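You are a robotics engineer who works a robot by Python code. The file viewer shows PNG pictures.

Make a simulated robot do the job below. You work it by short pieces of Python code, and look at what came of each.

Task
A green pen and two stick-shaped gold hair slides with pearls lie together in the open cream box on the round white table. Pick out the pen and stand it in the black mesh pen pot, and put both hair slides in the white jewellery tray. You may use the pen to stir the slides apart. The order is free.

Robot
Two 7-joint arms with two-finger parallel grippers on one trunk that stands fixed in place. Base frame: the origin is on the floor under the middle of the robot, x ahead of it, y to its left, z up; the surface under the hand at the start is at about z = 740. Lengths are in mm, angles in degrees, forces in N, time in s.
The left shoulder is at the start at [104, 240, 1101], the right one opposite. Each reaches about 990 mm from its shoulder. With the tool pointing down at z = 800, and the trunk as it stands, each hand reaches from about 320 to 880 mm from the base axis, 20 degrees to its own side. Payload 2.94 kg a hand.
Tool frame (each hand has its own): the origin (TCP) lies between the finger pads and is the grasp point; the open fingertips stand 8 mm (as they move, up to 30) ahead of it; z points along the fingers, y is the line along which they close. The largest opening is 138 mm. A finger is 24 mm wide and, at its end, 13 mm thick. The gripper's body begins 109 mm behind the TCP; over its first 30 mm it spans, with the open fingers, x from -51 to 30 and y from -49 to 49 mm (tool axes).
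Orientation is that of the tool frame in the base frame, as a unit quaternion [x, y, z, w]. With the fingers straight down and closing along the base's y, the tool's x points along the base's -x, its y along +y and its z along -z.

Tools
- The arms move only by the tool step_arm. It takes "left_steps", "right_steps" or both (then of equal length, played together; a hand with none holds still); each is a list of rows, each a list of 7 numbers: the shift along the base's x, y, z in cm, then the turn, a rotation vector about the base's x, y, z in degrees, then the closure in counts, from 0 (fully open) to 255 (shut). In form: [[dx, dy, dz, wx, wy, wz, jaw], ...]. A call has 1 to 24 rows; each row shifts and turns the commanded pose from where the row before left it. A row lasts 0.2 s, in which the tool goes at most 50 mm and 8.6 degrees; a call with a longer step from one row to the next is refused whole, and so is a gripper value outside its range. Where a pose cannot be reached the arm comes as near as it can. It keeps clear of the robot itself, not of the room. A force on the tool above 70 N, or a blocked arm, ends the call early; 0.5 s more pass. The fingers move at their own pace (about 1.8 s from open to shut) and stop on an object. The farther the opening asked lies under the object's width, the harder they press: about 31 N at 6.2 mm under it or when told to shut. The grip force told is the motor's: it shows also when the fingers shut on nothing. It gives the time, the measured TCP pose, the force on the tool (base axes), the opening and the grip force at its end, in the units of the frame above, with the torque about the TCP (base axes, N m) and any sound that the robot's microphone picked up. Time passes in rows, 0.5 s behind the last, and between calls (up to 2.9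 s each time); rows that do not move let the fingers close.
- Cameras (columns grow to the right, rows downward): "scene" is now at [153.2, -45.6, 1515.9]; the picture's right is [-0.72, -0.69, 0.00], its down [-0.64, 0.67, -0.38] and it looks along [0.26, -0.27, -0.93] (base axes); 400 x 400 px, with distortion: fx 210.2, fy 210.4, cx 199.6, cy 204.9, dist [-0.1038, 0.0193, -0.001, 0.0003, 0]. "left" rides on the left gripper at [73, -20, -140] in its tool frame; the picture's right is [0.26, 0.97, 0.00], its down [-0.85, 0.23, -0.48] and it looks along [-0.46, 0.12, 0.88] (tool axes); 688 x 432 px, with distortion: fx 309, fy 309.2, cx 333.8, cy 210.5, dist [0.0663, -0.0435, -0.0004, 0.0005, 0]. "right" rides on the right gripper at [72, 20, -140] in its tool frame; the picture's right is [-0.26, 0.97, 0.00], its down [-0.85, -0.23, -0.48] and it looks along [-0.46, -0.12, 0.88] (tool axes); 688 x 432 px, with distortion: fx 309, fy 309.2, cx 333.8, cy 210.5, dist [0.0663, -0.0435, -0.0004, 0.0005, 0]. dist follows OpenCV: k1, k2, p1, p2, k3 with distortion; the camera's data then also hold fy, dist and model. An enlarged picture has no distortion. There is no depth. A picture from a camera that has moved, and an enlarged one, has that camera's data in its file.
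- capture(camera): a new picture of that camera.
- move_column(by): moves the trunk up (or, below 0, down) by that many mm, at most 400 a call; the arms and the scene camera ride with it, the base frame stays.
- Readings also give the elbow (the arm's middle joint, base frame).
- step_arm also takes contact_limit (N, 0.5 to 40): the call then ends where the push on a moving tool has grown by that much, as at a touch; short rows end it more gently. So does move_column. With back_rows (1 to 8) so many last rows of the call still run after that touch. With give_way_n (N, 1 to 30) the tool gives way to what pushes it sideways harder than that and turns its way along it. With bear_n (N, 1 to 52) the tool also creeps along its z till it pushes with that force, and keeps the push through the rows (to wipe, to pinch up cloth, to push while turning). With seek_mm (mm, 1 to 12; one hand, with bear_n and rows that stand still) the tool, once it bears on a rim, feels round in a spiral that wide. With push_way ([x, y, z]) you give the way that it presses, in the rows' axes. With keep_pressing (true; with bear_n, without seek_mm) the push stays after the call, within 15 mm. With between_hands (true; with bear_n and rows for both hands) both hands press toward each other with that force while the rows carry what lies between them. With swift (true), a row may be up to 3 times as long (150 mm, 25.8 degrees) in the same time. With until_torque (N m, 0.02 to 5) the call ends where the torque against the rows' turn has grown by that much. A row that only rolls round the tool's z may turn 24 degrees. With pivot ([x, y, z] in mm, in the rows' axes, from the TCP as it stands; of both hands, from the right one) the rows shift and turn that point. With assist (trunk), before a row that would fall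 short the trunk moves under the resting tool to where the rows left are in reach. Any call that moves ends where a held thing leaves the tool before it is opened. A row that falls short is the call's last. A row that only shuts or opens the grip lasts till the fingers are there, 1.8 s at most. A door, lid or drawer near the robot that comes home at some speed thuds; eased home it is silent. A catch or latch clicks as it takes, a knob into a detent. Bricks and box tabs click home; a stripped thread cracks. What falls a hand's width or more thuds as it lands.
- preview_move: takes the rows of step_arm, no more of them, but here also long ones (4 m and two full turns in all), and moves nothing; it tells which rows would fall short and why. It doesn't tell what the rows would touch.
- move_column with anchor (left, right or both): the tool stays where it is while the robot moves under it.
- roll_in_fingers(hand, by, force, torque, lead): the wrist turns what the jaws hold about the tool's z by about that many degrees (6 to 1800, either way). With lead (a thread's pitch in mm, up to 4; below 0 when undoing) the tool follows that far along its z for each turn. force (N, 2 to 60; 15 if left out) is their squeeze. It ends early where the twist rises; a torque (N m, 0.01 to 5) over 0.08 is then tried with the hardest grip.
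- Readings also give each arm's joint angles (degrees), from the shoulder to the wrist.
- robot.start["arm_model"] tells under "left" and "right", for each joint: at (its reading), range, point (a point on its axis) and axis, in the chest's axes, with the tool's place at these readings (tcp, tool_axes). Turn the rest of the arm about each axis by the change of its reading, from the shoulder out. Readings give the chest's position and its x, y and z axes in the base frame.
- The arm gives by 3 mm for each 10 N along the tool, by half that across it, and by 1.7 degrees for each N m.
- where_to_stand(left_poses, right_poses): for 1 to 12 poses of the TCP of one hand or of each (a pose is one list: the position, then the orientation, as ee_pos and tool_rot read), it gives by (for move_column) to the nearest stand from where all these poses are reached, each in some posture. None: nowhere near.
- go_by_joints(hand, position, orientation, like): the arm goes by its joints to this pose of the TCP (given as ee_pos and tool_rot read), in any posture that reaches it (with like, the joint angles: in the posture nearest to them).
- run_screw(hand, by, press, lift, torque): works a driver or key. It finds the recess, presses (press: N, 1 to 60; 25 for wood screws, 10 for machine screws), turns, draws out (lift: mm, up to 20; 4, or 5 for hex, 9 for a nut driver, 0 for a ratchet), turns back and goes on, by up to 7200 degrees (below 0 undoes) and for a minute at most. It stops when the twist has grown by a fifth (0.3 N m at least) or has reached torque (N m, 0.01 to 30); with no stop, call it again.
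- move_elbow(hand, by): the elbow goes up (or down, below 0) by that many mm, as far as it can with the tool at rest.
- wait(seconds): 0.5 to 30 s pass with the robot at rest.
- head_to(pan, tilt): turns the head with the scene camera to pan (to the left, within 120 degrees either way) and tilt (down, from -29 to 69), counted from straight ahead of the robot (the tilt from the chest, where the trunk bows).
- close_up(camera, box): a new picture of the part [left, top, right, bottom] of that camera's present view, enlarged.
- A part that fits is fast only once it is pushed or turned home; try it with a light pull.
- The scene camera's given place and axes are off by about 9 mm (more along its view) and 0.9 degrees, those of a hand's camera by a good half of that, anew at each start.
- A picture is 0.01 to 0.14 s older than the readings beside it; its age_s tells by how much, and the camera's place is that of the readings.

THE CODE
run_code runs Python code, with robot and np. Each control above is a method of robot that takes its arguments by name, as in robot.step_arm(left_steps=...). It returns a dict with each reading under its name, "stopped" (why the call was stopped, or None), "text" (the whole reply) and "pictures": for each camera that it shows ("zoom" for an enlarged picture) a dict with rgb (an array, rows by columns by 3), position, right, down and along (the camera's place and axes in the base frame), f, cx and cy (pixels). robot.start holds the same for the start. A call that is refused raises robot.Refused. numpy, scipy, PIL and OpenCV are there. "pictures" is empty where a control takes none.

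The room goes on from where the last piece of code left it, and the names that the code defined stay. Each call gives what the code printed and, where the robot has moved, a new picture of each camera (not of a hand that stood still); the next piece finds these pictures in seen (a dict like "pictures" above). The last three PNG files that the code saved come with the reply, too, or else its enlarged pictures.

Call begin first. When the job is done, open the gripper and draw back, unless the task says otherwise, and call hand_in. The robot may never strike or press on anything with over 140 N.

Request:
begin()

```text
The code runs in /workdir/runs/start0.
t: 0.0
left_ee_pos: [553.3, -72.7, 1104.1]
left_tool_rot: [0.0, 1.0, 0.0, -0.001]
left_wrist_force: [-0.6, 0.2, -0.7]
left_torque: [0.0, 0.02, -0.01]
left_opening: 138.0
left_grip_force: 0.0
left_joint angles: [111.8, 28.2, -49.4, 89.1, 105.6, -115.2, 91.6]
left_elbow: [462.7, 238.6, 1208.2]
right_ee_pos: [434.8, -500.3, 1060.2]
right_tool_rot: [-0.001, 1.0, 0.0, 0.0]
right_wrist_force: [-1.0, -0.5, -0.1]
right_torque: [0.01, -0.03, 0.05]
right_opening: 137.8
right_grip_force: 0.0
right_joint angles: [38.8, 125.8, -13.9, 115.4, 127.6, -91.2, 23.9]
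right_elbow: [81.5, -558.9, 1290.8]
trunk travel left (down, up): [-250.0, 484.0]
chest position: [59.7, -0.2, 1079.7]
chest axes: [[0.9862, 0.0005, -0.1656], [-0.0004, 1.0, 0.0005], [0.1656, -0.0004, 0.9862]]
head pan, tilt: [-46.5, 67.9]
at 0 s; pictures: scene, right, left
```

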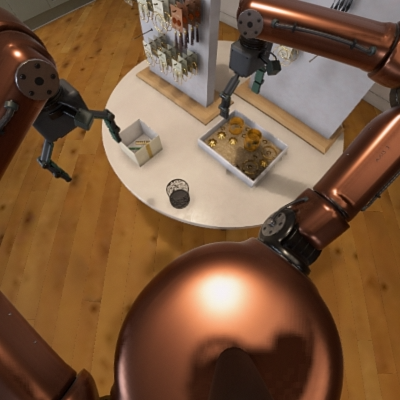

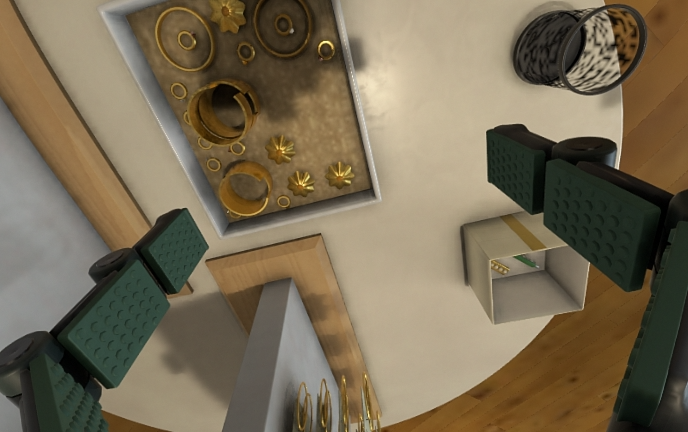

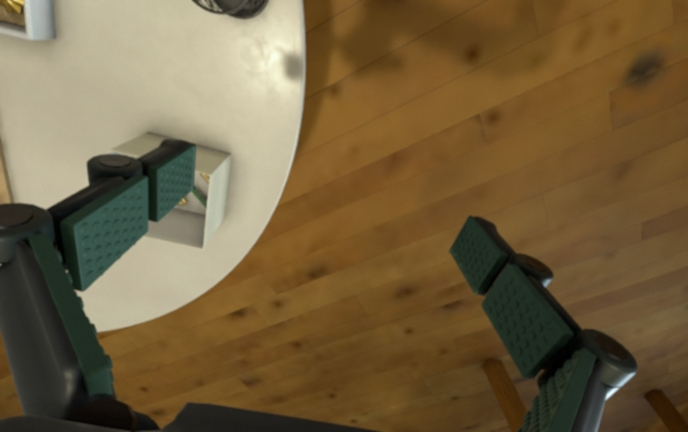

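```python
print(robot.start.keys())
for k,v in robot.start['pictures'].items():
    print(k, {a:b for a,b in v.items() if a!='rgb'})
print(robot.start['arm_model'])
r=robot.close_up(camera='scene', box=[90,90,220,220])
r=robot.close_up(camera='right', box=[440,190,620,340])
r=robot.close_up(camera='scene', box=[180,90,310,220])
```

```text
dict_keys(['stopped', 'text', 't', 'left_ee_pos', 'left_tool_rot', 'left_wrist_force', 'left_torque', 'left_opening', 'left_grip_force', 'left_joint angles', 'left_elbow', 'right_ee_pos', 'right_tool_rot', 'right_wrist_force', 'right_torque', 'right_opening', 'right_grip_force', 'right_joint angles', 'right_elbow', 'trunk travel left (down, up)', 'chest position', 'chest axes', 'head pan, tilt', 'pictures', 'arm_model'])
scene {'position': array([ 153.2,  -45.6, 1515.9]), 'right': array([-0.7246, -0.6892,  0.    ]), 'down': array([-0.6386,  0.6713, -0.3762]), 'along': array([ 0.2593, -0.2726, -0.9265]), 'f': 210.2, 'cx': 199.6, 'cy': 204.9, 'fy': 210.4, 'dist': array([-0.1038,  0.0193, -0.001 ,  0.0003,  0.    ]), 'model': 'radial', 'age_s': 0.043}
right {'position': array([ 361.5, -481.2, 1198.5]), 'right': array([ 2.604e-01,  9.655e-01, -5.000e-04]), 'down': array([ 0.849 , -0.2287,  0.4764]), 'along': array([ 0.4598, -0.1245, -0.8792]), 'f': 309.0, 'cx': 333.8, 'cy': 210.5, 'fy': 309.2, 'dist': array([ 0.0663, -0.0435, -0.0004,  0.0005,  0.    ]), 'model': 'radial', 'age_s': 0.056}
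left {'position': array([ 478. ,  -93.5, 1243.9]), 'right': array([-0.2635,  0.9647,  0.0012]), 'down': array([0.8488, 0.2313, 0.4754]), 'along': array([ 0.4583,  0.1263, -0.8798]), 'f': 309.0, 'cx': 333.8, 'cy': 210.5, 'fy': 309.2, 'dist': array([ 0.0663, -0.0435, -0.0004,  0.0005,  0.    ]), 'model': 'radial', 'age_s': 0.044}
{'left': {'at': [111.84, 28.21, -49.35, 89.14, 105.61, -115.17, 91.61], 'range': [[-66.0, 170.0], [-23.0, 147.0], [-147.0, 147.0], [2.0, 144.0], [-164.0, 164.0], [-115.0, 115.0], [-172.0, 172.0]], 'point': [[19.5, 175.5, -0.1], [39.8, 240.6, 28.6], [142.1, 249.0, 74.1], [377.5, 239.9, 193.4], [396.0, 142.7, 252.0], [438.4, -71.7, 360.5], [447.5, -71.7, 306.2]], 'axis': [[0.0, -0.9555, -0.295], [-0.3724, -0.2738, 0.8868], [-0.9109, -0.0749, -0.4057], [0.3982, -0.4168, -0.8172], [0.0942, 0.9047, -0.4155], [-0.9859, 0.0269, -0.1649], [-0.1649, 0.0001, 0.9863]], 'slides': [False, False, False, False, False, False, False], 'tcp': [480.8, -71.7, 107.0], 'tool_axes': [[-0.9863, -0.0012, -0.1649], [-0.0012, 1.0, -0.0003], [0.1649, -0.0001, -0.9863]]}, 'right': {'at': [38.77, 125.77, -13.86, 115.39, 127.62, -91.16, 23.88], 'range': [[-66.0, 170.0], [-23.0, 147.0], [-147.0, 147.0], [2.0, 144.0], [-164.0, 164.0], [-115.0, 115.0], [-172.0, 172.0]], 'point': [[19.5, -174.4, 0.1], [33.2, -246.9, 4.8], [10.7, -340.3, 62.9], [-13.2, -556.6, 212.4], [92.6, -534.8, 252.0], [329.8, -499.2, 296.6], [338.9, -499.3, 242.3]], 'axis': [[-0.0002, -0.9552, 0.296], [-0.7794, -0.1853, -0.5985], [-0.1999, -0.8318, 0.5178], [-0.3898, 0.5523, 0.7369], [0.8978, 0.4061, 0.1706], [0.4003, -0.9138, 0.0683], [0.1654, -0.0013, -0.9862]], 'slides': [False, False, False, False, False, False, False], 'tcp': [372.4, -499.5, 43.1], 'tool_axes': [[-0.9862, -0.0015, -0.1654], [-0.0012, 1.0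, -0.0015], [0.1654, -0.0013, -0.9862]]}}
at 0 s; pictures: 002_zoom.png, 003_zoom.png, 004_zoom.png
```

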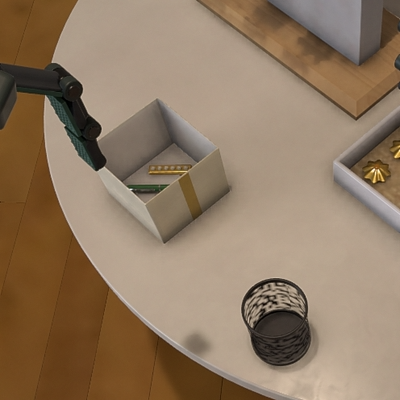

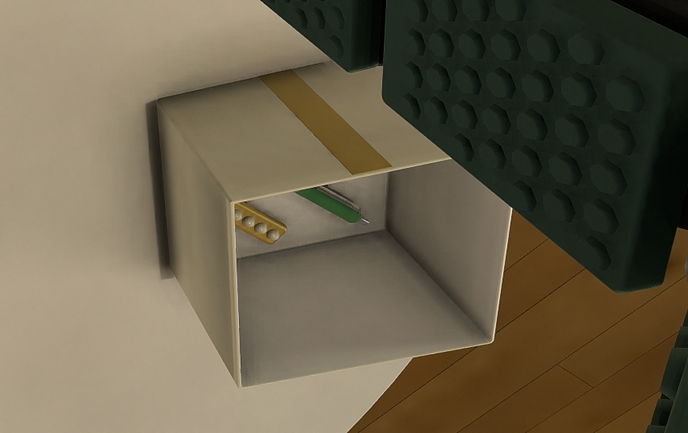

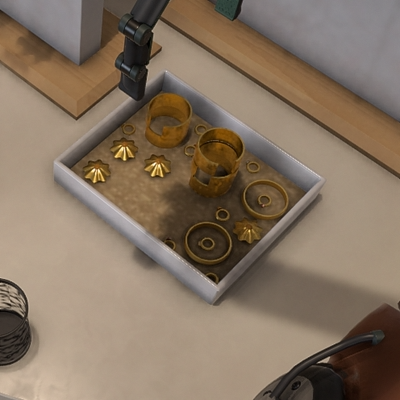

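```python
import cv2, json
from PIL import Image, ImageDraw
from scipy.spatial.transform import Rotation as Rot
np.set_printoptions(precision=1, suppress=True)
def ray(p,u,v):
    fy=p.get('fy',p['f'])
    K=np.array([[p['f'],0,p['cx']],[0,fy,p['cy']],[0,0,1.]])
    d=np.array(p.get('dist',np.zeros(5)),float) if p.get('dist') is not None else np.zeros(5)
    x,y=cv2.undistortPoints(np.array([[[u,v]]],float),K,d)[0,0]
    r=x*np.array(p['right'])+y*np.array(p['down'])+np.array(p['along'])
    return np.array(p['position'],float), r/np.linalg.norm(r)
def onz(p,u,v,z):
    o,r=ray(p,u,v); return o+r*(z-o[2])/r[2]
def proj(p,X):
    d=np.array(X,float)-p['position']
    c=np.array([d@p['right'],d@p['down'],d@p['along']])
    K=np.array([[p['f'],0,p['cx']],[0,p.get('fy',p['f']),p['cy']],[0,0,1.]])
    ds=np.array(p.get('dist',np.zeros(5)),float) if p.get('dist') is not None else np.zeros(5)
    return cv2.projectPoints(c.reshape(1,3),np.zeros(3),np.zeros(3),K,ds)[0][0,0]
def tri(obs):
    A=np.zeros((3,3));b=np.zeros(3);R=[]
    for p,u,v in obs:
        o,r=ray(p,u,v);M=np.eye(3)-np.outer(r,r);A+=M;b+=M@o;R.append((o,M))
    X=np.linalg.solve(A,b)
    return X,[round(float(np.linalg.norm(M@(X-o))),1) for o,M in R]
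S=robot.start['pictures']
sc,rt,lf=S['scene'],S['right'],S['left']
def zs(u,v,box=(90,90,220,220)): return box[0]+u*(box[2]-box[0])/400, box[1]+v*(box[3]-box[1])/400
# box rim corners
print('near-right', tri([(sc,*zs(219,148)),(rt,489,259)]))
print('far-right', tri([(sc,*zs(158,98)),(rt,493,323),]))
print('far-left', tri([(rt,584,310),(lf,204,247)]))
print('near-left', tri([(sc,*zs(146,205)),(lf,230,154)]))
print('bottom near right', tri([(sc,*zs(230,188)),(rt,464,226),(lf,148,132)]))
print('pot rim', tri([(sc,*zs(274,308)),(rt,603,49)]))
print('pot base', onz(sc,*zs(282,341),740), onz(rt,545,52,740))
for a,b in [((54,160),(380,199)),((168,70),(222,235)),((324,180),(101,6))]:
    print('tray',tri([(sc,*zs(*a,box=(180,90,310,220))),(rt,*b)]))
```

```text
near-right (array([ 657.3, -346.2,  853.5]), [9.3, 9.3])
far-right (array([ 778.4, -346.2,  857.8]), [8.2, 8.2])
far-left (array([ 799.4, -213.1,  851.5]), [3.3, 3.3])
near-left (array([ 627.1, -198.8,  877.8]), [15.1, 15.1])
bottom near right (array([ 671.3, -345.5,  750.6]), [14.5, 8.3, 7.3])
pot rim (array([ 434.4, -231.6,  851.5]), [4.0, 4.0])
pot base [ 434.8 -237.   740. ] [ 447.4 -221.7  740. ]
tray (array([ 572.4, -468.6,  783. ]), [4.8, 4.8])
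tray (array([ 580.7, -735.6,  759.7]), [6.0, 6.0])
tray (array([ 267.6, -715.9,  782.9]), [6.5, 6.5])
at 0 s; pictures: none, as the robot has not moved
```

```python
print('base1', onz(rt,322,235,755), onz(rt,207,260,755), onz(rt,293,279,755),onz(rt,266,286,755))
r=robot.head_to(pan=-30,tilt=45)
print(r['text'])
r=robot.capture(camera='scene'); sc2=r['pictures']['scene']
Image.fromarray(sc2['rgb']).resize((1000,1000),Image.LANCZOS).save('a.png')
```

```text
base1 [ 634.1 -575.8  755. ] [ 631.2 -786.4  755. ] [ 712.7 -654.2  755. ] [ 715.3 -708.1  755. ]
t: 1.3
left_ee_pos: [553.1, -72.6, 1103.7]
left_tool_rot: [0.0, 1.0, 0.0, -0.001]
left_wrist_force: [0.6, 0.2, 0.6]
left_torque: [-0.01, 0.0, 0.02]
left_opening: 138.0
left_grip_force: 0.1
left_joint angles: [111.8, 28.3, -49.4, 89.2, 105.6, -115.2, 91.7]
left_elbow: [464.4, 238.1, 1205.5]
right_ee_pos: [434.9, -500.8, 1060.3]
right_tool_rot: [-0.001, 1.0, 0.0, -0.001]
right_wrist_force: [-0.3, -0.5, -0.8]
right_torque: [0.01, 0.04, 0.02]
right_opening: 137.8
right_grip_force: 0.0
right_joint angles: [38.7, 125.7, -13.8, 115.3, 127.6, -91.2, 23.8]
right_elbow: [82.7, -558.2, 1292.4]
trunk travel left (down, up): [-250.0, 484.0]
chest position: [59.8, -0.3, 1079.7]
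chest axes: [[0.9862, 0.0001, -0.1656], [0.0, 1.0, 0.0005], [0.1656, -0.0005, 0.9862]]
head pan, tilt: [-29.9, 45.0]
at 1 s; pictures: scene, a.png
```

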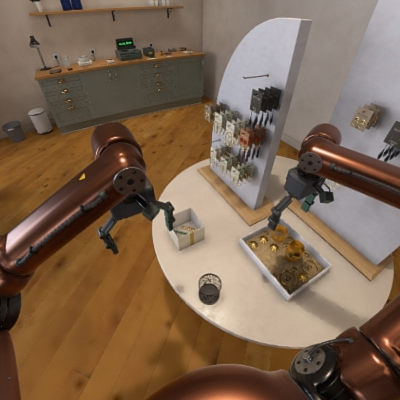

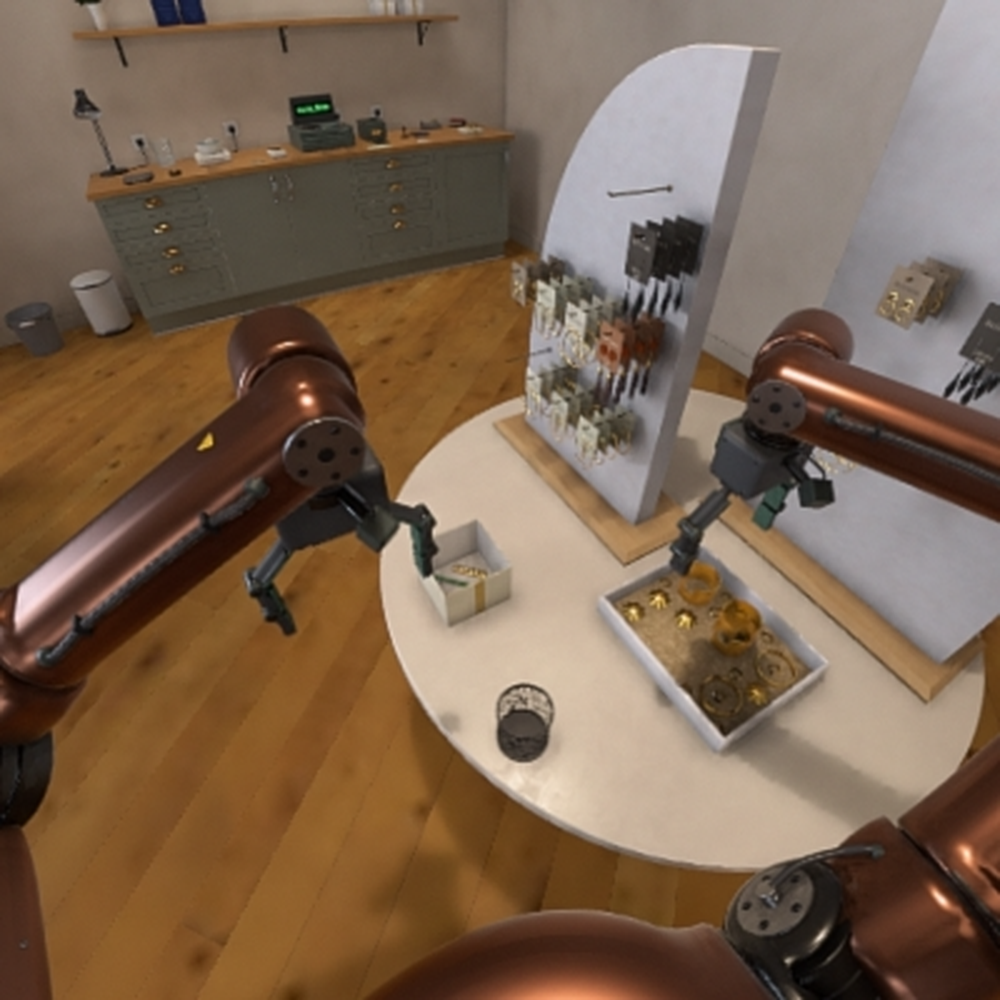

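```python
ST={'last':r if 'right_ee_pos' in r else None}
JAW={'left':0,'right':0}
def upd(r):
    if 'right_ee_pos' in r: ST['last']=r
    return r
def pose(h):
    r=ST['last']; return np.array(r[h+'_ee_pos'],float), Rot.from_quat(r[h+'_tool_rot'])
def brief(r,h='right'):
    print('t',r['t'],'stop',r['stopped'],'| pos',r[h+'_ee_pos'],'rot',r[h+'_tool_rot'],'F',r[h+'_wrist_force'],'T',r[h+'_torque'],'open',r[h+'_opening'],'grip',r[h+'_grip_force'],'\n   J',r[h+'_joint angles'],'elbow',r[h+'_elbow'])
    extra=[l for l in r['text'].split('\n') if not l.startswith(('t:','left_','right_','trunk travel','chest ','head pan'))]
    if extra: print('   ',extra)
def rows_to(h,pos=None,rot=None,jaw=None,step=30,astep=6,n=None):
    p,R=pose(h)
    d=np.zeros(3) if pos is None else np.array(pos,float)-p
    w=np.zeros(3) if rot is None else (rot*R.inv()).as_rotvec(degrees=True)
    if n is None: n=int(max(1,np.ceil(np.linalg.norm(d)/step),np.ceil(np.linalg.norm(w)/astep)))
    j=JAW[h] if jaw is None else jaw
    return [[*(d/n/10).tolist(),*(w/n).tolist(),j] for _ in range(n)]
def go(h,pos=None,rot=None,jaw=None,step=30,astep=6,quiet=False,**kw):
    rows=rows_to(h,pos,rot,jaw,step,astep)
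    if jaw is not None: JAW[h]=jaw
    for i in range(0,len(rows),24):
        r=upd(robot.step_arm(**{h+'_steps':rows[i:i+24]},**kw))
        if r['stopped']: break
    if not quiet: brief(r,h)
    return r
def rel(h,d,**kw): return go(h,pose(h)[0]+np.array(d,float),**kw)
DOWN=Rot.from_quat([0,1,0,0])
def Rz(a): return Rot.from_euler('z',a,degrees=True)
def Ry(a): return Rot.from_euler('y',a,degrees=True)
def Rx(a): return Rot.from_euler('x',a,degrees=True)
upd(robot.wait(seconds=0.5))
r=go('left',[480,230,1080])
print(robot.preview_move(right_steps=rows_to('right',[680,-275,1020],Ry(15)*DOWN))['text'])
```

```text
t 4.5 stop None | pos [479.4, 228.6, 1080.6] rot [0.0, 1.0, 0.0, 0.001] F [0.0, 0.3, 0.7] T [0.05, -0.01, 0.01] open 138.0 grip 0.1 
   J [109.6, 80.8, -58.1, 124.1, 125.3, -103.5, 74.9] elbow [301.9, 523.6, 1237.9]
    ["left joints allow a turn about the tool's z of: [250.0, -100.0]"]
every row is in reach
at 4 s; pictures: scene, left
```

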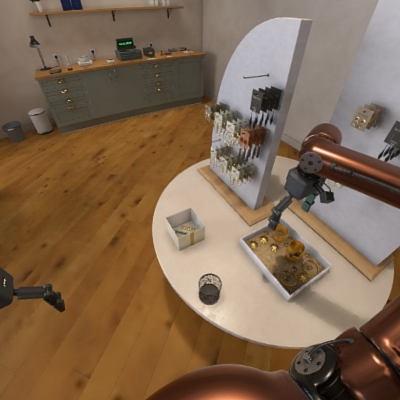

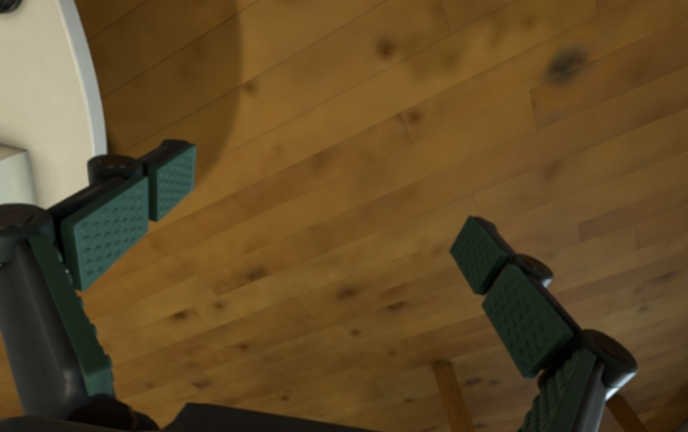

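```python
r=go('right',[560,-330,1060])
r=go('right',[735,-295,980],Ry(15)*DOWN)
A=robot.capture(camera='right')['pictures']['right']
```

```text
t 6.6 stop None | pos [558.0, -327.8, 1059.9] rot [-0.001, 1.0, -0.001, -0.002] F [0.0, -0.4, -0.3] T [0.0, -0.04, 0.02] open 137.8 grip 0.1 
   J [-27.6, 140.6, 53.4, 100.7, 131.1, -85.0, 39.1] elbow [231.0, -474.7, 1328.9]
    ["right joints allow a turn about the tool's z of: [140.0, -220.0]"]
t 8.0 stop None | pos [622.9, -317.1, 1031.9] rot [0.0, 0.999, -0.002, -0.046] F [0.5, 0.3, 0.5] T [0.01, 0.02, 0.0] open 137.8 grip 0.1 
   J [-61.8, 146.7, 90.3, 83.7, 117.5, -99.5, 40.5] elbow [323.7, -469.4, 1245.9]
    ['right hand out of reach, approached as far as the arm can: row 3 (row 3: joint 2 at its end (1 is at the shoulder); short by 13.0 mm and 1.0 degrees)', "right joints allow a turn about the tool's z of: [130.0, -210.0]"]
at 8 s; pictures: scene, right
```

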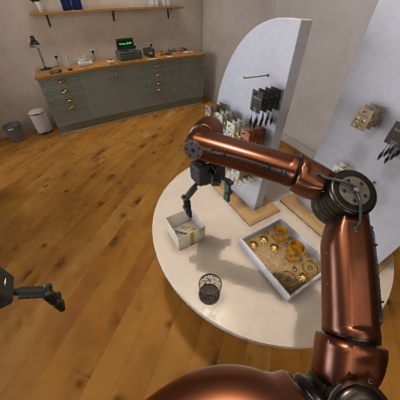

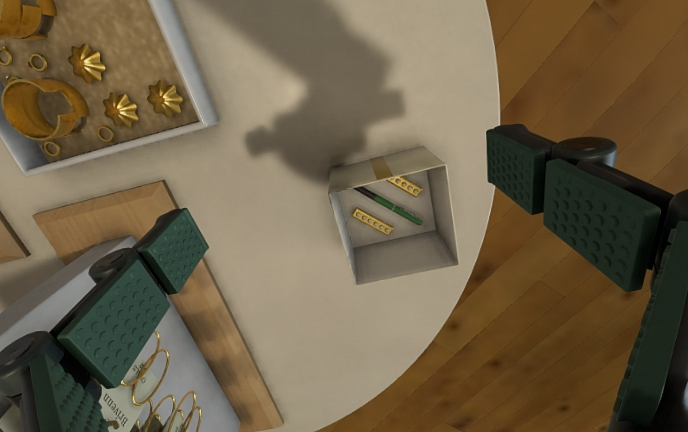

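```python
from scipy.optimize import least_squares
AM=robot.start['arm_model']
def chest():
    r=ST['last']; return np.array(r['chest position'],float), np.array(r['chest axes'],float).T
def fk(h,q,ch=None):
    m=AM[h]; c,C=chest() if ch is None else ch
    T=np.eye(4); pts=[]
    for i in range(7):
        p=np.array(m['point'][i]);a=np.array(m['axis'][i]);a=a/np.linalg.norm(a)
        pts.append(T[:3,:3]@p+T[:3,3])
        R=Rot.from_rotvec(a*np.radians(q[i]-m['at'][i])).as_matrix()
        M=np.eye(4);M[:3,:3]=R;M[:3,3]=p-R@p
        T=T@M
    tcp=T[:3,:3]@np.array(m['tcp'])+T[:3,3]
    Rm=T[:3,:3]@np.array(m['tool_axes']).T
    return c+C@tcp, Rot.from_matrix(C@Rm), [c+C@p for p in pts]
p,R,pts=fk('right',ST['last']['right_joint angles']); print(p,R.as_quat().round(3).tolist(),pts)
def iks(h,pos,rot,dz=0,n=30,seed=0):
    rg=np.array(AM[h]['range']); c,C=chest(); ch=(c+[0,0,dz],C); rs=np.random.RandomState(seed); out=[]
    mid=rg.mean(1);half=(rg[:,1]-rg[:,0])/2
    for k in range(n):
        q0=mid+half*rs.uniform(-.8,.8,7)
        def f(q):
            p,R,_=fk(h,q,ch)
            return np.r_[p-pos,(R*rot.inv()).as_rotvec(degrees=True)*5,((q-mid)/half)**3*1.0]
        s=least_squares(f,q0,bounds=(rg[:,0],rg[:,1]),max_nfev=60)
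        if np.linalg.norm(s.fun[:6])<2 and not any(np.abs(s.x-o).max()<15 for o in out): out.append(s.x)
    for q in out:
        print(q,'margin',np.minimum(q-rg[:,0],rg[:,1]-q).min().round(),'elbow',fk(h,q,ch)[2][3])
    return out
for dz in (0,200):
    print('dz',dz)
    iks('right',np.array([735,-295,980]),Ry(15)*DOWN,dz,n=10)
    print(' grasp');iks('right',np.array([720,-275,750]),DOWN,dz,n=10)
r=robot.close_up(camera='right',box=[310,140,480,290])
```

```text
[ 622.6 -315.7 1031.2] [-0.001, 0.999, -0.001, -0.046] [array([  78.9, -174. , 1074.2]), array([  61.8, -244.5, 1088.3]), array([ 133.5, -317.3, 1135. ]), array([ 322.9, -464.4, 1245.4]), array([ 424.8, -416.4, 1268.7]), array([ 646.1, -315.3, 1287.2]), array([ 641.1, -315.4, 1232.3])]
dz 0
[117.7  11.6 115.4  47.6  66.  108.1 144.4] margin 7.0 elbow [ 462.5 -182.9 1195.6]
[ 112.1   45.4  -94.9   47.   119.4 -105.9   24.1] margin 9.0 elbow [ 447.1 -344.2 1209.6]
[ 111.4   13.2  104.7   19.4  -92.9 -115.   -10.4] margin 0.0 elbow [ 472.2 -205.3 1163.7]
 grasp
[  86.8   54.5  -84.2   60.5  -82.    76.6 -156.8] margin 15.0 elbow [ 423.3 -439.2 1082.9]
[ 84.2 -14.7  82.6  83.6 113.9 100.7 132.6] margin 8.0 elbow [418.8 -87.4 955.8]
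[  63.5   44.   -40.3   82.8   65.6 -101.7   40.9] margin 13.0 elbow [ 400.3 -427.1  949.7]
[ 74.5  53.1 -62.2  84.3  80.8 -87.9  45.3] margin 27.0 elbow [ 408.3 -452.3 1024.5]
[ 92.5 -13.4  89.9  61.  -71.6 -92.4 -28.1] margin 10.0 elbow [ 431.7  -80.8 1002.4]
[  79.9  -11.8   63.1   62.8  -51.3 -104.   -22.7] margin 11.0 elbow [ 421.7 -106.4  942.7]
dz 200
[100.9   2.9 110.8  54.4  81.1  96.6 142.3] margin 18.0 elbow [ 470.8 -161.9 1271. ]
[ 86.9  43.3 -71.6  54.5  95.6 -98.8  29.1] margin 16.0 elbow [ 453.5 -376.2 1263.7]
[  96.     5.    98.7   26.7  -83.8 -101.3  -13.2] margin 14.0 elbow [ 473.  -184.3 1249.7]
 grasp
[  71.3   39.4  -80.9   39.7  -87.8   64.  -165.9] margin 6.0 elbow [ 426.2 -383.5 1157.3]
[ 68.2 -10.2  81.2  62.9 126.3  82.5 142.9] margin 13.0 elbow [ 393.5 -142.7 1070.8]
[ 52.   26.1 -32.3  60.4  42.8 -87.7  25.8] margin 27.0 elbow [ 372.  -346.6 1043.9]
[ 57.8  35.2 -52.6  63.4  60.1 -79.2  33.8] margin 36.0 elbow [ 388.6 -385.2 1087.3]
[ 59.4  -3.6  36.   46.5 -22.7 -88.7  -6.8] margin 19.0 elbow [ 383.8 -181.5 1044.3]
[ 50.4  14.8 -11.1  56.   22.1 -92.8  14.8] margin 22.0 elbow [ 365.  -288.7 1019.5]
at 8 s; pictures: 016_zoom.png
```

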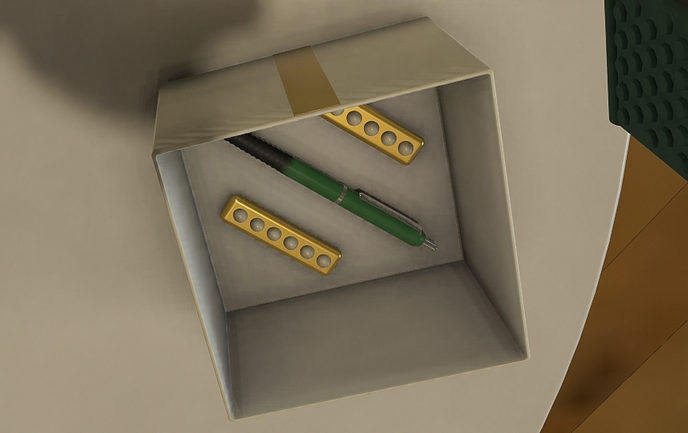

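```python
A1=r['pictures']['zoom']; A1full=A
r=upd(robot.move_column(by=150)); brief(r)
sols=iks('right',np.array([600,-250,1120]),DOWN,0,n=12)
q0=np.array(r['right_joint angles'])
for q1 in sols:
    if q1[2]<0 and q1[4]>0:
        print(q1)
        for s in np.linspace(0,1,7):
            p,R,pts=fk('right',q0+(q1-q0)*s); print('   ',p,pts[3],pts[5])
```

```text
t 10.4 stop None | pos [586.8, -317.5, 1240.8] rot [0.0, 1.0, 0.001, 0.006] F [0.2, -0.5, -1.2] T [0.04, 0.0, -0.02] open 137.8 grip 0.0 
   J [-66.3, 146.8, 96.7, 83.5, 114.9, -102.0, 41.5] elbow [269.7, -466.4, 1408.6]
    ['the right hand was carried 36.0 mm aside']
[ 101.8   66.1  -87.5   80.5  -71.5   90.2 -145.7] margin 25.0 elbow [ 334.3 -474.  1365.9]
[122.7 -18.7 113.4 102.8  76.6  95.2 120.6] margin 4.0 elbow [ 342.2   -3.3 1338.2]
[ 97.8  67.5 -75.9 102.8 106.8 -92.3  56.5] margin 23.0 elbow [ 329.5 -484.8 1354.2]
[ 122.8  -16.7  118.7   79.9 -102.3  -94.7  -37.6] margin 6.0 elbow [ 348.7  -12.7 1342.1]
[ 97.8  67.5 -75.9 102.8 106.8 -92.3  56.5]
    [ 586.4 -316.4 1241.5] [ 270.8 -468.8 1409.3] [ 583.2 -317.2 1498.5]
    [ 541.  -470.4 1323.5] [ 170.7 -512.9 1455.1] [ 499.2 -432.7 1574.3]
    [ 479.1 -588.6 1315.8] [  92.8 -563.5 1423.8] [ 422.4 -561.  1565. ]
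    [ 472.5 -616.1 1228.9] [  82.1 -602.  1348.6] [ 414.9 -633.1 1478.8]
    [ 528.7 -532.6 1142.3] [ 146.4 -607.4 1285.8] [ 489.7 -593.2 1389. ]
    [ 584.8 -381.3 1109.2] [ 249.  -567.1 1283.5] [ 576.9 -442.4 1358.7]
    [ 600. -250. 1120.] [ 329.5 -484.8 1354.2] [ 599.9 -250.1 1377.1]
at 10 s; pictures: scene, right, left
```

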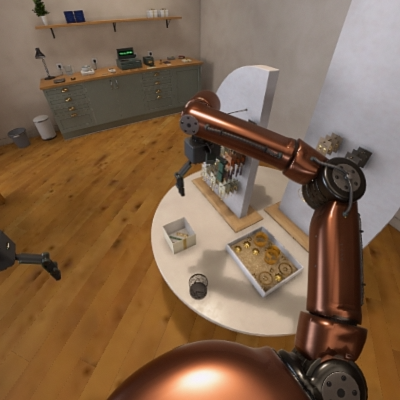

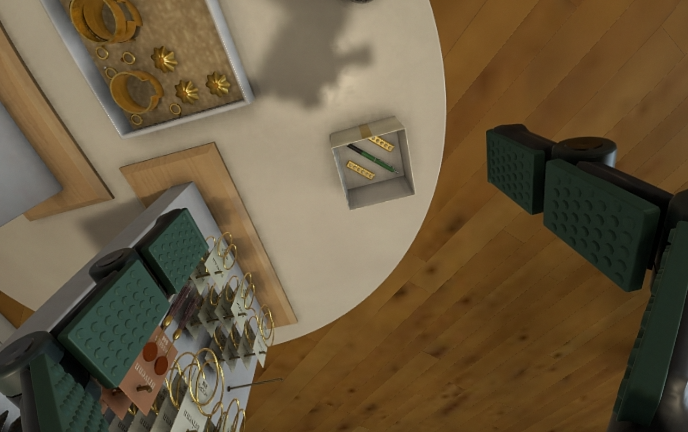

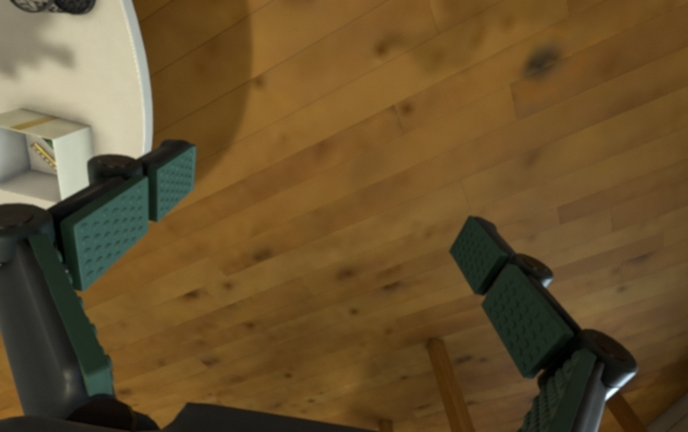

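```python
B=seen['right']
print('disp2 base', onz(B,113,200,755), onz(B,0,20,755),'panel', onz(B,62,188,755))
r=go('right',[480,-300,1200],DOWN)
sols=iks('right',np.array([480,-300,1150]),DOWN,0,n=12)
q1=[q for q in sols if q[2]<0 and q[4]>0 and q[0]>40][0]
q0=np.array(r['right_joint angles'])
for s in np.linspace(0,1,7):
    p,R,pts=fk('right',q0+(q1-q0)*s); print('   ',p,pts[3],pts[5])
```

```text
disp2 base [ 692.9 -850.9  755. ] [ 335.4 -841.1  755. ] panel [ 638.8 -938.3  755. ]
t 12.5 stop None | pos [482.2, -300.1, 1200.0] rot [0.001, 1.0, -0.002, 0.003] F [-0.6, 0.1, 0.7] T [0.02, 0.02, 0.0] open 137.8 grip 0.1 
   J [-49.3, 134.8, 77.3, 111.0, 124.1, -89.8, 51.7] elbow [191.8, -513.2, 1442.2]
    ["right joints allow a turn about the tool's z of: [130.0, -220.0]"]
[  92.6   83.5  -71.1  103.   -72.4   97.  -138.7] margin 18.0 elbow [ 246.2 -552.1 1355.5]
[ 96.5  85.9 -69.2 124.3 113.8 -93.9  61.1] margin 20.0 elbow [ 230.8 -555.4 1370.6]
[ 105.1   84.9  -87.6  103.5  -68.8   91.3 -140.8] margin 24.0 elbow [ 235.  -546.1 1387.9]
[ 134.9  -16.2  126.   103.1 -111.8  -88.7  -54.8] margin 7.0 elbow [ 310.1    3.3 1403.2]
[ -41.7  138.5   48.7   96.6  -53.5   78.5 -151.8] margin 9.0 elbow [ 196.9 -497.1 1457.2]
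[143.6 -12.2 128.2 123.3  61.3  79.5 108.5] margin 11.0 elbow [ 282.6   -4.8 1454.9]
    [ 480.3 -298.9 1202.9] [ 192.3 -512.  1442.7] [ 478.6 -297.8 1460. ]
    [ 463.2 -391.5 1234.1] [ 123.2 -539.4 1450.1] [ 439.2 -375.5 1489.6]
    [ 442.9 -449.9 1230.3] [  79.2 -570.1 1419.4] [ 408.3 -445.  1485. ]
    [ 440.3 -459.2 1199.1] [  76.3 -594.8 1372.2] [ 405.7 -479.1 1453.1]
    [ 456.1 -420.8 1165.9] [ 114.2 -603.7 1335.7] [ 432.2 -460.7 1418.7]
    [ 473.4 -356.6 1148.5] [ 175.  -590.6 1332.2] [ 465.6 -392.9 1402.9]
    [ 480. -300. 1150.] [ 230.8 -555.4 1370.6] [ 479.9 -300.1 1407.1]
at 12 s; pictures: scene, right
```

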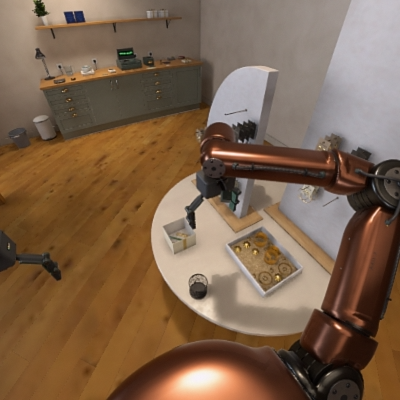

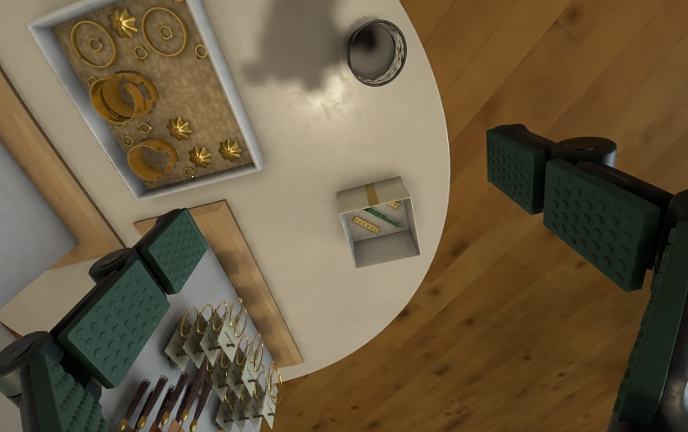

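```python
C=seen['right']
r=upd(robot.go_by_joints(hand='right',position=[480,-300,1150],orientation=[0,1,0,0],like=q1.tolist())); brief(r)
r=go('right',[640,-280,1020],DOWN)
r=go('right',[735,-285,960],Ry(15)*DOWN)
D=robot.capture(camera='right')['pictures']['right']
```

```text
t 18.5 stop None | pos [479.0, -301.1, 1150.3] rot [0.001, 1.0, 0.001, -0.001] F [-0.3, -0.1, 0.6] T [0.02, -0.01, 0.02] open 137.8 grip 0.0 
   J [93.8, 85.6, -65.8, 124.2, 113.7, -95.2, 61.5] elbow [231.8, -559.0, 1364.1]
t 20.5 stop None | pos [641.6, -280.8, 1020.2] rot [0.001, 1.0, 0.0, -0.001] F [-0.2, 0.9, 0.0] T [0.01, 0.0, -0.02] open 137.8 grip 0.1 
   J [85.5, 63.4, -74.5, 96.2, 96.8, -87.3, 50.7] elbow [344.8, -485.5, 1292.2]
    ["right joints allow a turn about the tool's z of: [120.0, -220.0]"]
t 23.6 stop None | pos [732.3, -283.3, 959.1] rot [0.0, 0.992, 0.001, -0.127] F [1.2, 0.1, 0.1] T [-0.02, 0.03, 0.03] open 137.8 grip 0.0 
   J [87.6, 25.8, -71.9, 22.3, 92.1, -101.5, 13.5] elbow [437.4, -271.5, 1227.7]
    ["right joints allow a turn about the tool's z of: [0.0, 0.0]"]
at 24 s; pictures: scene, right
```

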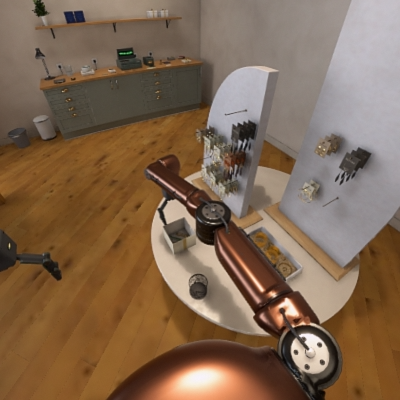

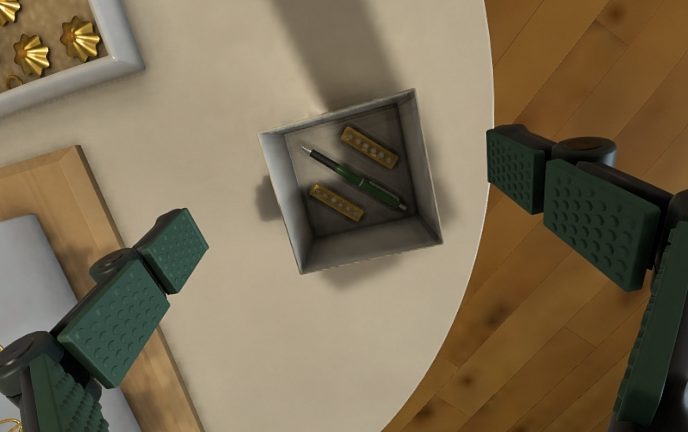

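```python
D1=robot.close_up(camera='right',box=[240,80,460,285])['pictures']['zoom']
D2=robot.close_up(camera='right',box=[290,120,420,230])['pictures']['zoom']
print({a:b for a,b in D1.items() if a!='rgb'},D1['rgb'].shape)
print(ST['last']['text'])
```

```text
{'position': array([ 697.6, -263.8, 1112.4]), 'right': array([ 0.3,  1. , -0.1]), 'down': array([ 0.9, -0.2,  0.2]), 'along': array([ 0.2, -0.1, -1. ]), 'f': 658.6, 'cx': 310.3, 'cy': 274.9, 'age_s': 0.027} (433, 688, 3)
t: 23.6
left_ee_pos: [479.3, 230.8, 1230.3]
left_tool_rot: [0.0, 1.0, 0.0, -0.001]
left_wrist_force: [-0.1, 0.1, 0.3]
left_torque: [-0.03, 0.02, 0.01]
left_opening: 138.0
left_grip_force: 0.1
left_joint angles: [92.4, 71.8, -46.8, 117.8, 118.5, -110.6, 74.5]
left_elbow: [302.8, 513.9, 1351.5]
right_ee_pos: [732.3, -283.3, 959.1]
right_tool_rot: [0.0, 0.992, 0.001, -0.127]
right_wrist_force: [1.2, 0.1, 0.1]
right_torque: [-0.02, 0.03, 0.03]
right_opening: 137.8
right_grip_force: 0.0
right_joint angles: [87.6, 25.8, -71.9, 22.3, 92.1, -101.5, 13.5]
right_elbow: [437.4, -271.5, 1227.7]
right joints allow a turn about the tool's z of: [0.0, 0.0]
trunk travel left (down, up): [-400.0, 334.0]
chest position: [21.1, 1.4, 1228.8]
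chest axes: [[0.9984, -0.0001, -0.057], [0.0001, 1.0, -0.0003], [0.057, 0.0003, 0.9984]]
head pan, tilt: [-29.9, 45.0]
at 24 s; pictures: 026_zoom.png, 027_zoom.png
```

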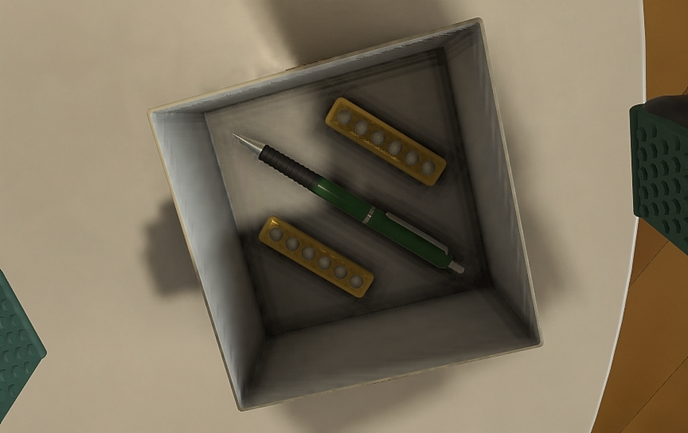

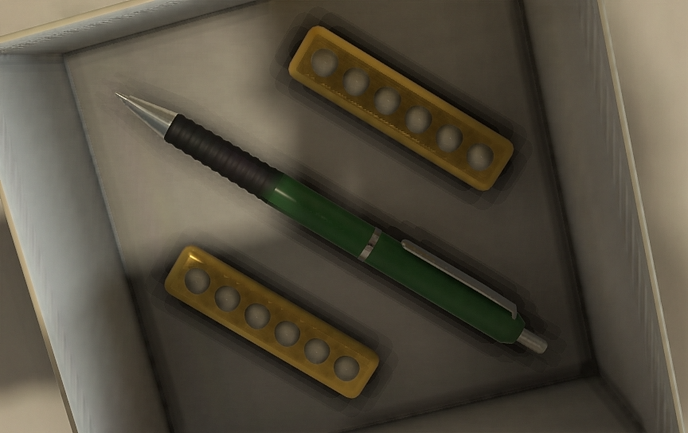

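```python
np.set_printoptions(precision=2, suppress=True)
rim={}
for n,a,d,c,o in [('nr',(153,153),(149,111),(338,213),(489,259)),('nl',(493,71),(481,18),(411,198),None),('fl',(528,357),(542,345),(419,254),(584,310)),('fr',(232,419),(240,410),(357,267),(493,323))]:
    ob=[(A1,*a),(D1,*d),(C,*c)]+([(rt,*o)] if o else [])
    X,e=tri(ob); rim[n]=X; print(n,X,e)
print('floor fl',tri([(A1,464,260),(D1,493,286)]))
print('floor fr',tri([(A1,227,312),(D1,267,337)]))
print('pen end',tri([(A1,436,247),(D1,463,270),(D2,545,347)]))
print('pen ring',tri([(A1,342,194),(D1,369,214),(D2,371,244)]))
print('pearl',tri([(A1,240,215),(D2,196,279)]),tri([(A1,324,261),(D2,346,368)]),tri([(A1,405,148),(D2,480,157)]))
for n,uv,z in [('tip',(116,93),748),('end',(545,347),748),('ring',(371,244),748),('s1a',(196,279),752),('s1b',(346,368),752),('s2a',(323,62),752),('s2b',(480,157),752),('s1c',(163,287),747),('s1d',(189,242),747),('s1e',(382,358),747),('s1f',(356,401),747)]:
    print(n,onz(D2,*uv,z))
```

```text
nr [ 676.87 -343.08  845.19] [0.4, 0.8, 1.7, 1.1]
nl [ 677.49 -211.12  848.55] [0.9, 0.8, 0.9]
fl [ 806.65 -212.23  848.57] [1.1, 3.2, 3.5, 1.7]
fr [ 809.21 -341.47  844.26] [1.1, 3.1, 2.6, 1.2]
floor fl (array([ 813.71, -210.65,  741.69]), [0.5, 0.5])
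floor fr (array([ 810.47, -342.79,  748.4 ]), [1.3, 1.3])
pen end (array([ 798.43, -225.53,  748.71]), [0.1, 0.1, 0.1])
pen ring (array([ 754.07, -268.64,  754.  ]), [0.6, 0.4, 0.4])
pearl (array([ 751.5 , -321.16,  756.16]), [0.3, 0.3]) (array([ 789.13, -284.63,  754.23]), [0.2, 0.2]) (array([ 737.64, -232.86,  753.05]), [0.3, 0.3])
tip [ 693.59 -330.93  748.  ]
end [ 798.68 -225.34  748.  ]
ring [ 755.34 -268.89  748.  ]
s1a [ 752.24 -322.12  752.  ]
s1b [ 789.78 -284.99  752.  ]
s2a [ 700.33 -269.91  752.  ]
s2b [ 737.7  -232.51  752.  ]
s1c [ 752.94 -333.44  747.  ]
s1d [ 741.52 -321.97  747.  ]
s1e [ 790.6  -273.84  747.  ]
s1f [ 802.06 -284.79  747.  ]
at 24 s; pictures: none, as the robot has not moved
```

```python
r=go('right',[600,-280,1080],DOWN)
r=upd(robot.move_column(by=-100)); brief(r)
RP=Rx(70)*Rz(90)*DOWN
print(RP.as_matrix())
r=go('right',[540,-280,1040],Rz(90)*DOWN,jaw=200)
print(robot.preview_move(right_steps=rows_to('right',[480,-150,1060],RP))['text'])
```

```text
t 26.4 stop None | pos [602.4, -278.2, 1081.0] rot [-0.002, 1.0, -0.001, -0.002] F [-0.2, -0.2, 1.2] T [-0.03, -0.02, 0.0] open 137.8 grip 0.2 
   J [80.8, 66.5, -59.5, 103.9, 97.4, -98.5, 55.4] elbow [329.1, -503.4, 1286.9]
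    ["right joints allow a turn about the tool's z of: [110.0, -220.0]"]
t 28.3 stop None | pos [602.7, -277.5, 979.5] rot [-0.001, 1.0, -0.004, -0.002] F [0.0, 0.3, 0.1] T [0.03, -0.01, 0.0] open 137.8 grip 0.1 
   J [73.4, 64.8, -43.8, 108.7, 93.2, -107.7, 58.9] elbow [353.1, -509.7, 1132.5]
[[-0.   -1.    0.  ]
 [-0.34  0.    0.94]
 [-0.94  0.   -0.34]]
t 31.9 stop None | pos [539.8, -282.6, 1038.8] rot [0.707, -0.707, 0.0, 0.0] F [-0.4, -0.4, -0.1] T [0.0, -0.02, 0.0] open 29.9 grip 0.1 
   J [83.8, 76.9, -48.9, 118.8, 107.5, -104.0, -25.7] elbow [307.3, -540.7, 1203.5]
    ["right joints allow a turn about the tool's z of: [200.0, -150.0]"]
every row is in reach
at 32 s; pictures: scene, right, left
```

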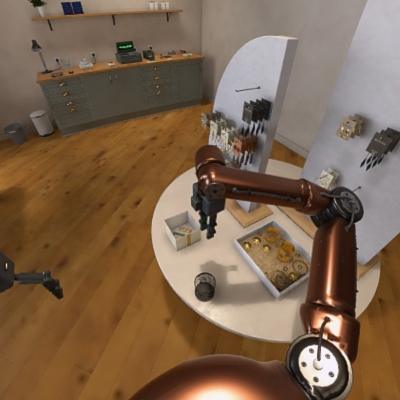

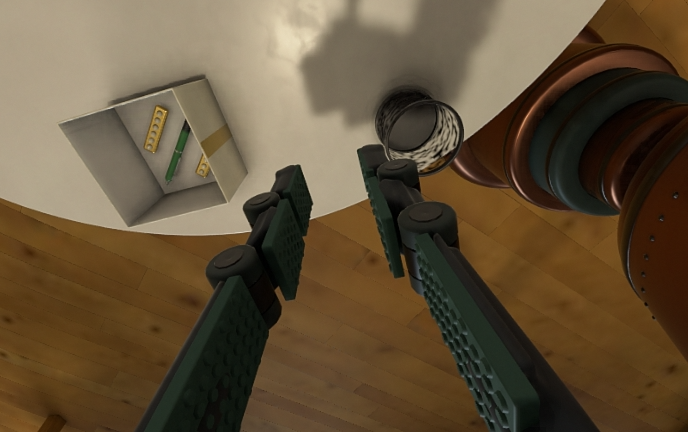

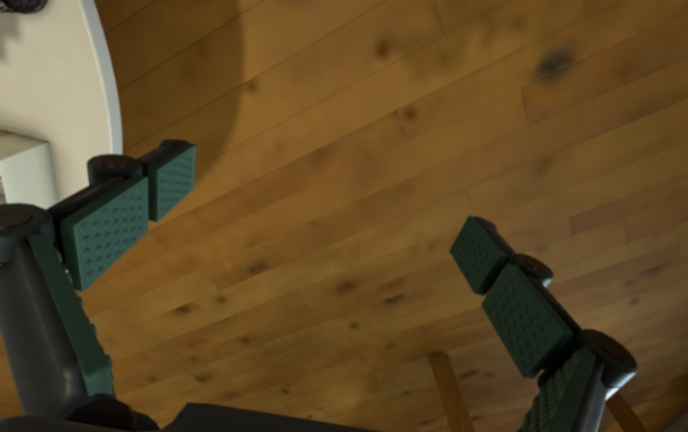

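```python
E=seen['right']
r=go('right',[480,-150,1060],RP)
sc3=robot.capture(camera='scene')['pictures']['scene']
p,R=pose('right')
u,v=proj(sc3,p+R.apply([0,0,-50])); print(u,v)
Z=robot.close_up(camera='scene',box=[int(u-50),int(v-50),int(u+50),int(v+50)])['pictures']['zoom']
im=Image.fromarray(Z['rgb']).resize((1000,1000),Image.LANCZOS); d=ImageDraw.Draw(im)
for z in range(-140,41,20):
    for y in range(-60,61,20):
        a=proj(Z,p+R.apply([0,y,z]))*2.5; d.ellipse([a[0]-2,a[1]-2,a[0]+2,a[1]+2],fill='red' if (z or y) else 'yellow')
im.save('a.png')
```

```text
t 35.6 stop None | pos [478.7, -149.6, 1062.5] rot [0.579, -0.578, -0.408, -0.405] F [0.0, 0.8, 0.2] T [-0.01, 0.01, -0.02] open 29.9 grip 0.0 
   J [43.7, 88.5, -22.3, 124.2, 153.1, -50.5, -58.9] elbow [195.9, -603.7, 1143.0]
    ["right joints allow a turn about the tool's z of: [240.0, -150.0]"]
189.6010108061171 243.34850445570552
at 36 s; pictures: scene, right, a.png
```

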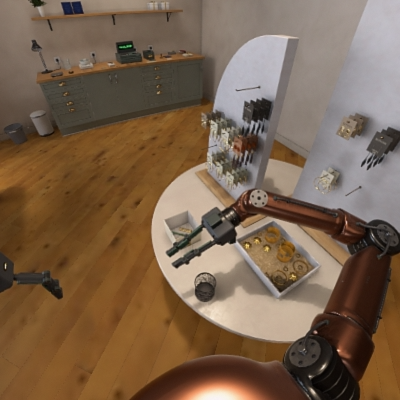

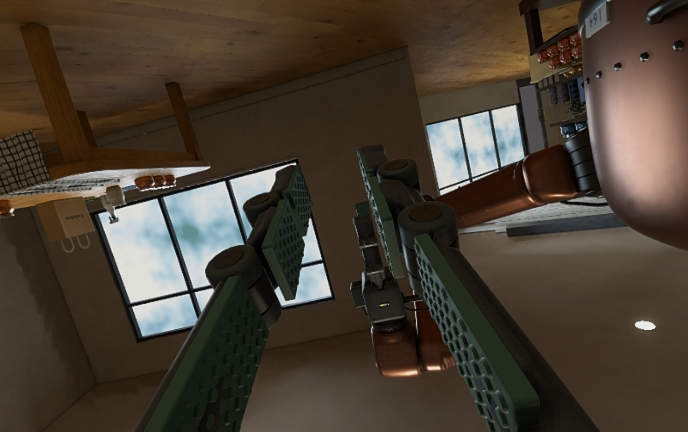

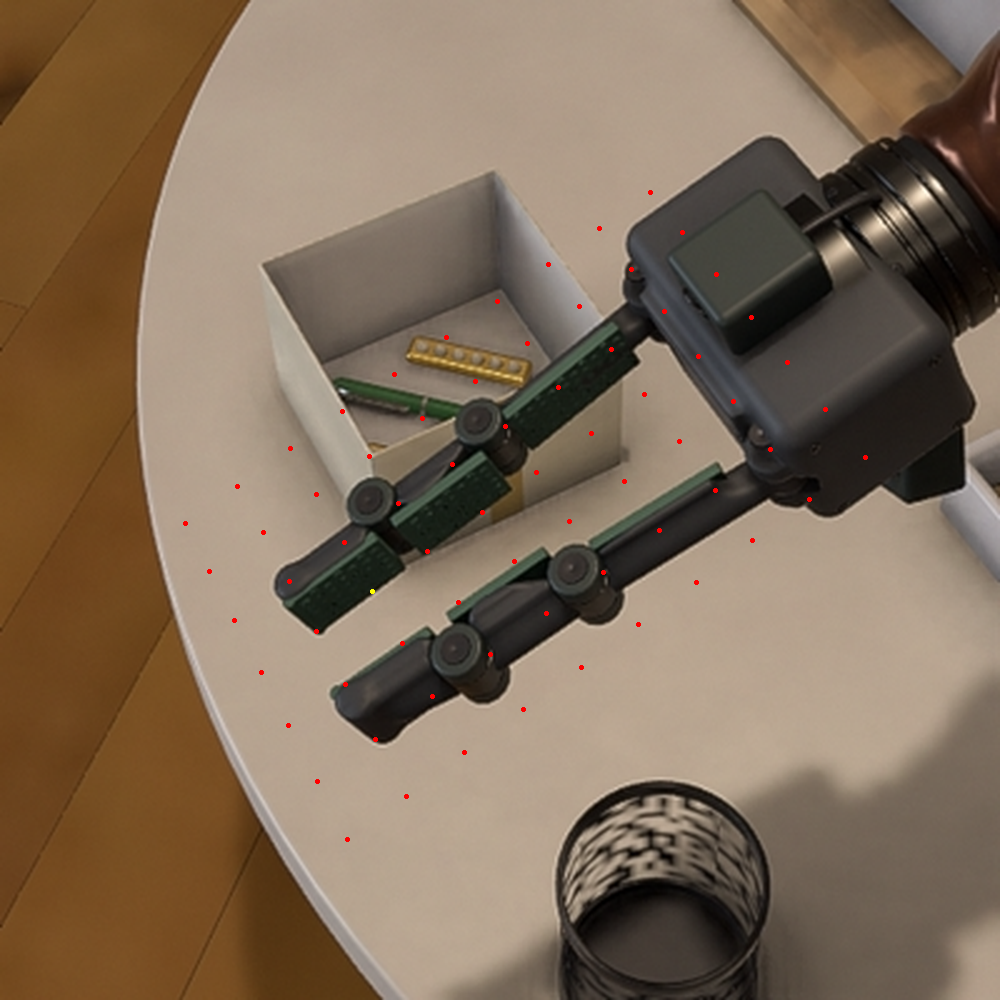

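```python
G45=Rz(45)*DOWN
r=go('right',[600,-280,1020],G45)
r=go('right',[746,-278,930],G45)
r=upd(robot.wait(seconds=0.5)); brief(r)
F0=robot.capture(camera='right')['pictures']['right']; PF=pose('right')
u,v=proj(F0,[745,-277,790]);print(u,v)
F1=robot.close_up(camera='right',box=[int(u-170),max(0,int(v-125)),int(u+170),int(v+125)])['pictures']['zoom']
```

```text
t 39.7 stop None | pos [601.2, -280.3, 1018.7] rot [-0.384, 0.923, -0.001, -0.001] F [0.4, 0.0, -1.0] T [-0.02, 0.02, 0.0] open 29.9 grip 0.1 
   J [84.5, 70.0, -54.9, 107.6, 100.6, -102.3, 12.9] elbow [339.3, -515.3, 1196.0]
    ["right joints allow a turn about the tool's z of: [160.0, -180.0]"]
t 41.4 stop None | pos [745.1, -276.3, 930.1] rot [-0.384, 0.923, 0.0, -0.002] F [-0.4, 0.4, -0.1] T [0.02, -0.03, 0.0] open 29.9 grip 0.0 
   J [84.7, 49.7, -61.4, 71.8, 86.9, -97.1, -6.1] elbow [420.6, -417.7, 1146.7]
    ["right joints allow a turn about the tool's z of: [180.0, -160.0]"]
t 41.9 stop None | pos [745.4, -276.5, 929.7] rot [-0.384, 0.923, -0.001, 0.0] F [-0.5, -0.9, -0.5] T [0.04, -0.01, -0.01] open 29.9 grip 0.0 
   J [84.6, 49.8, -61.4, 72.2, 86.8, -97.0, -5.9] elbow [416.7, -416.8, 1146.3]
333.2556956127322 137.02787145529197
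at 42 s; pictures: scene, right, 041_zoom.png
```

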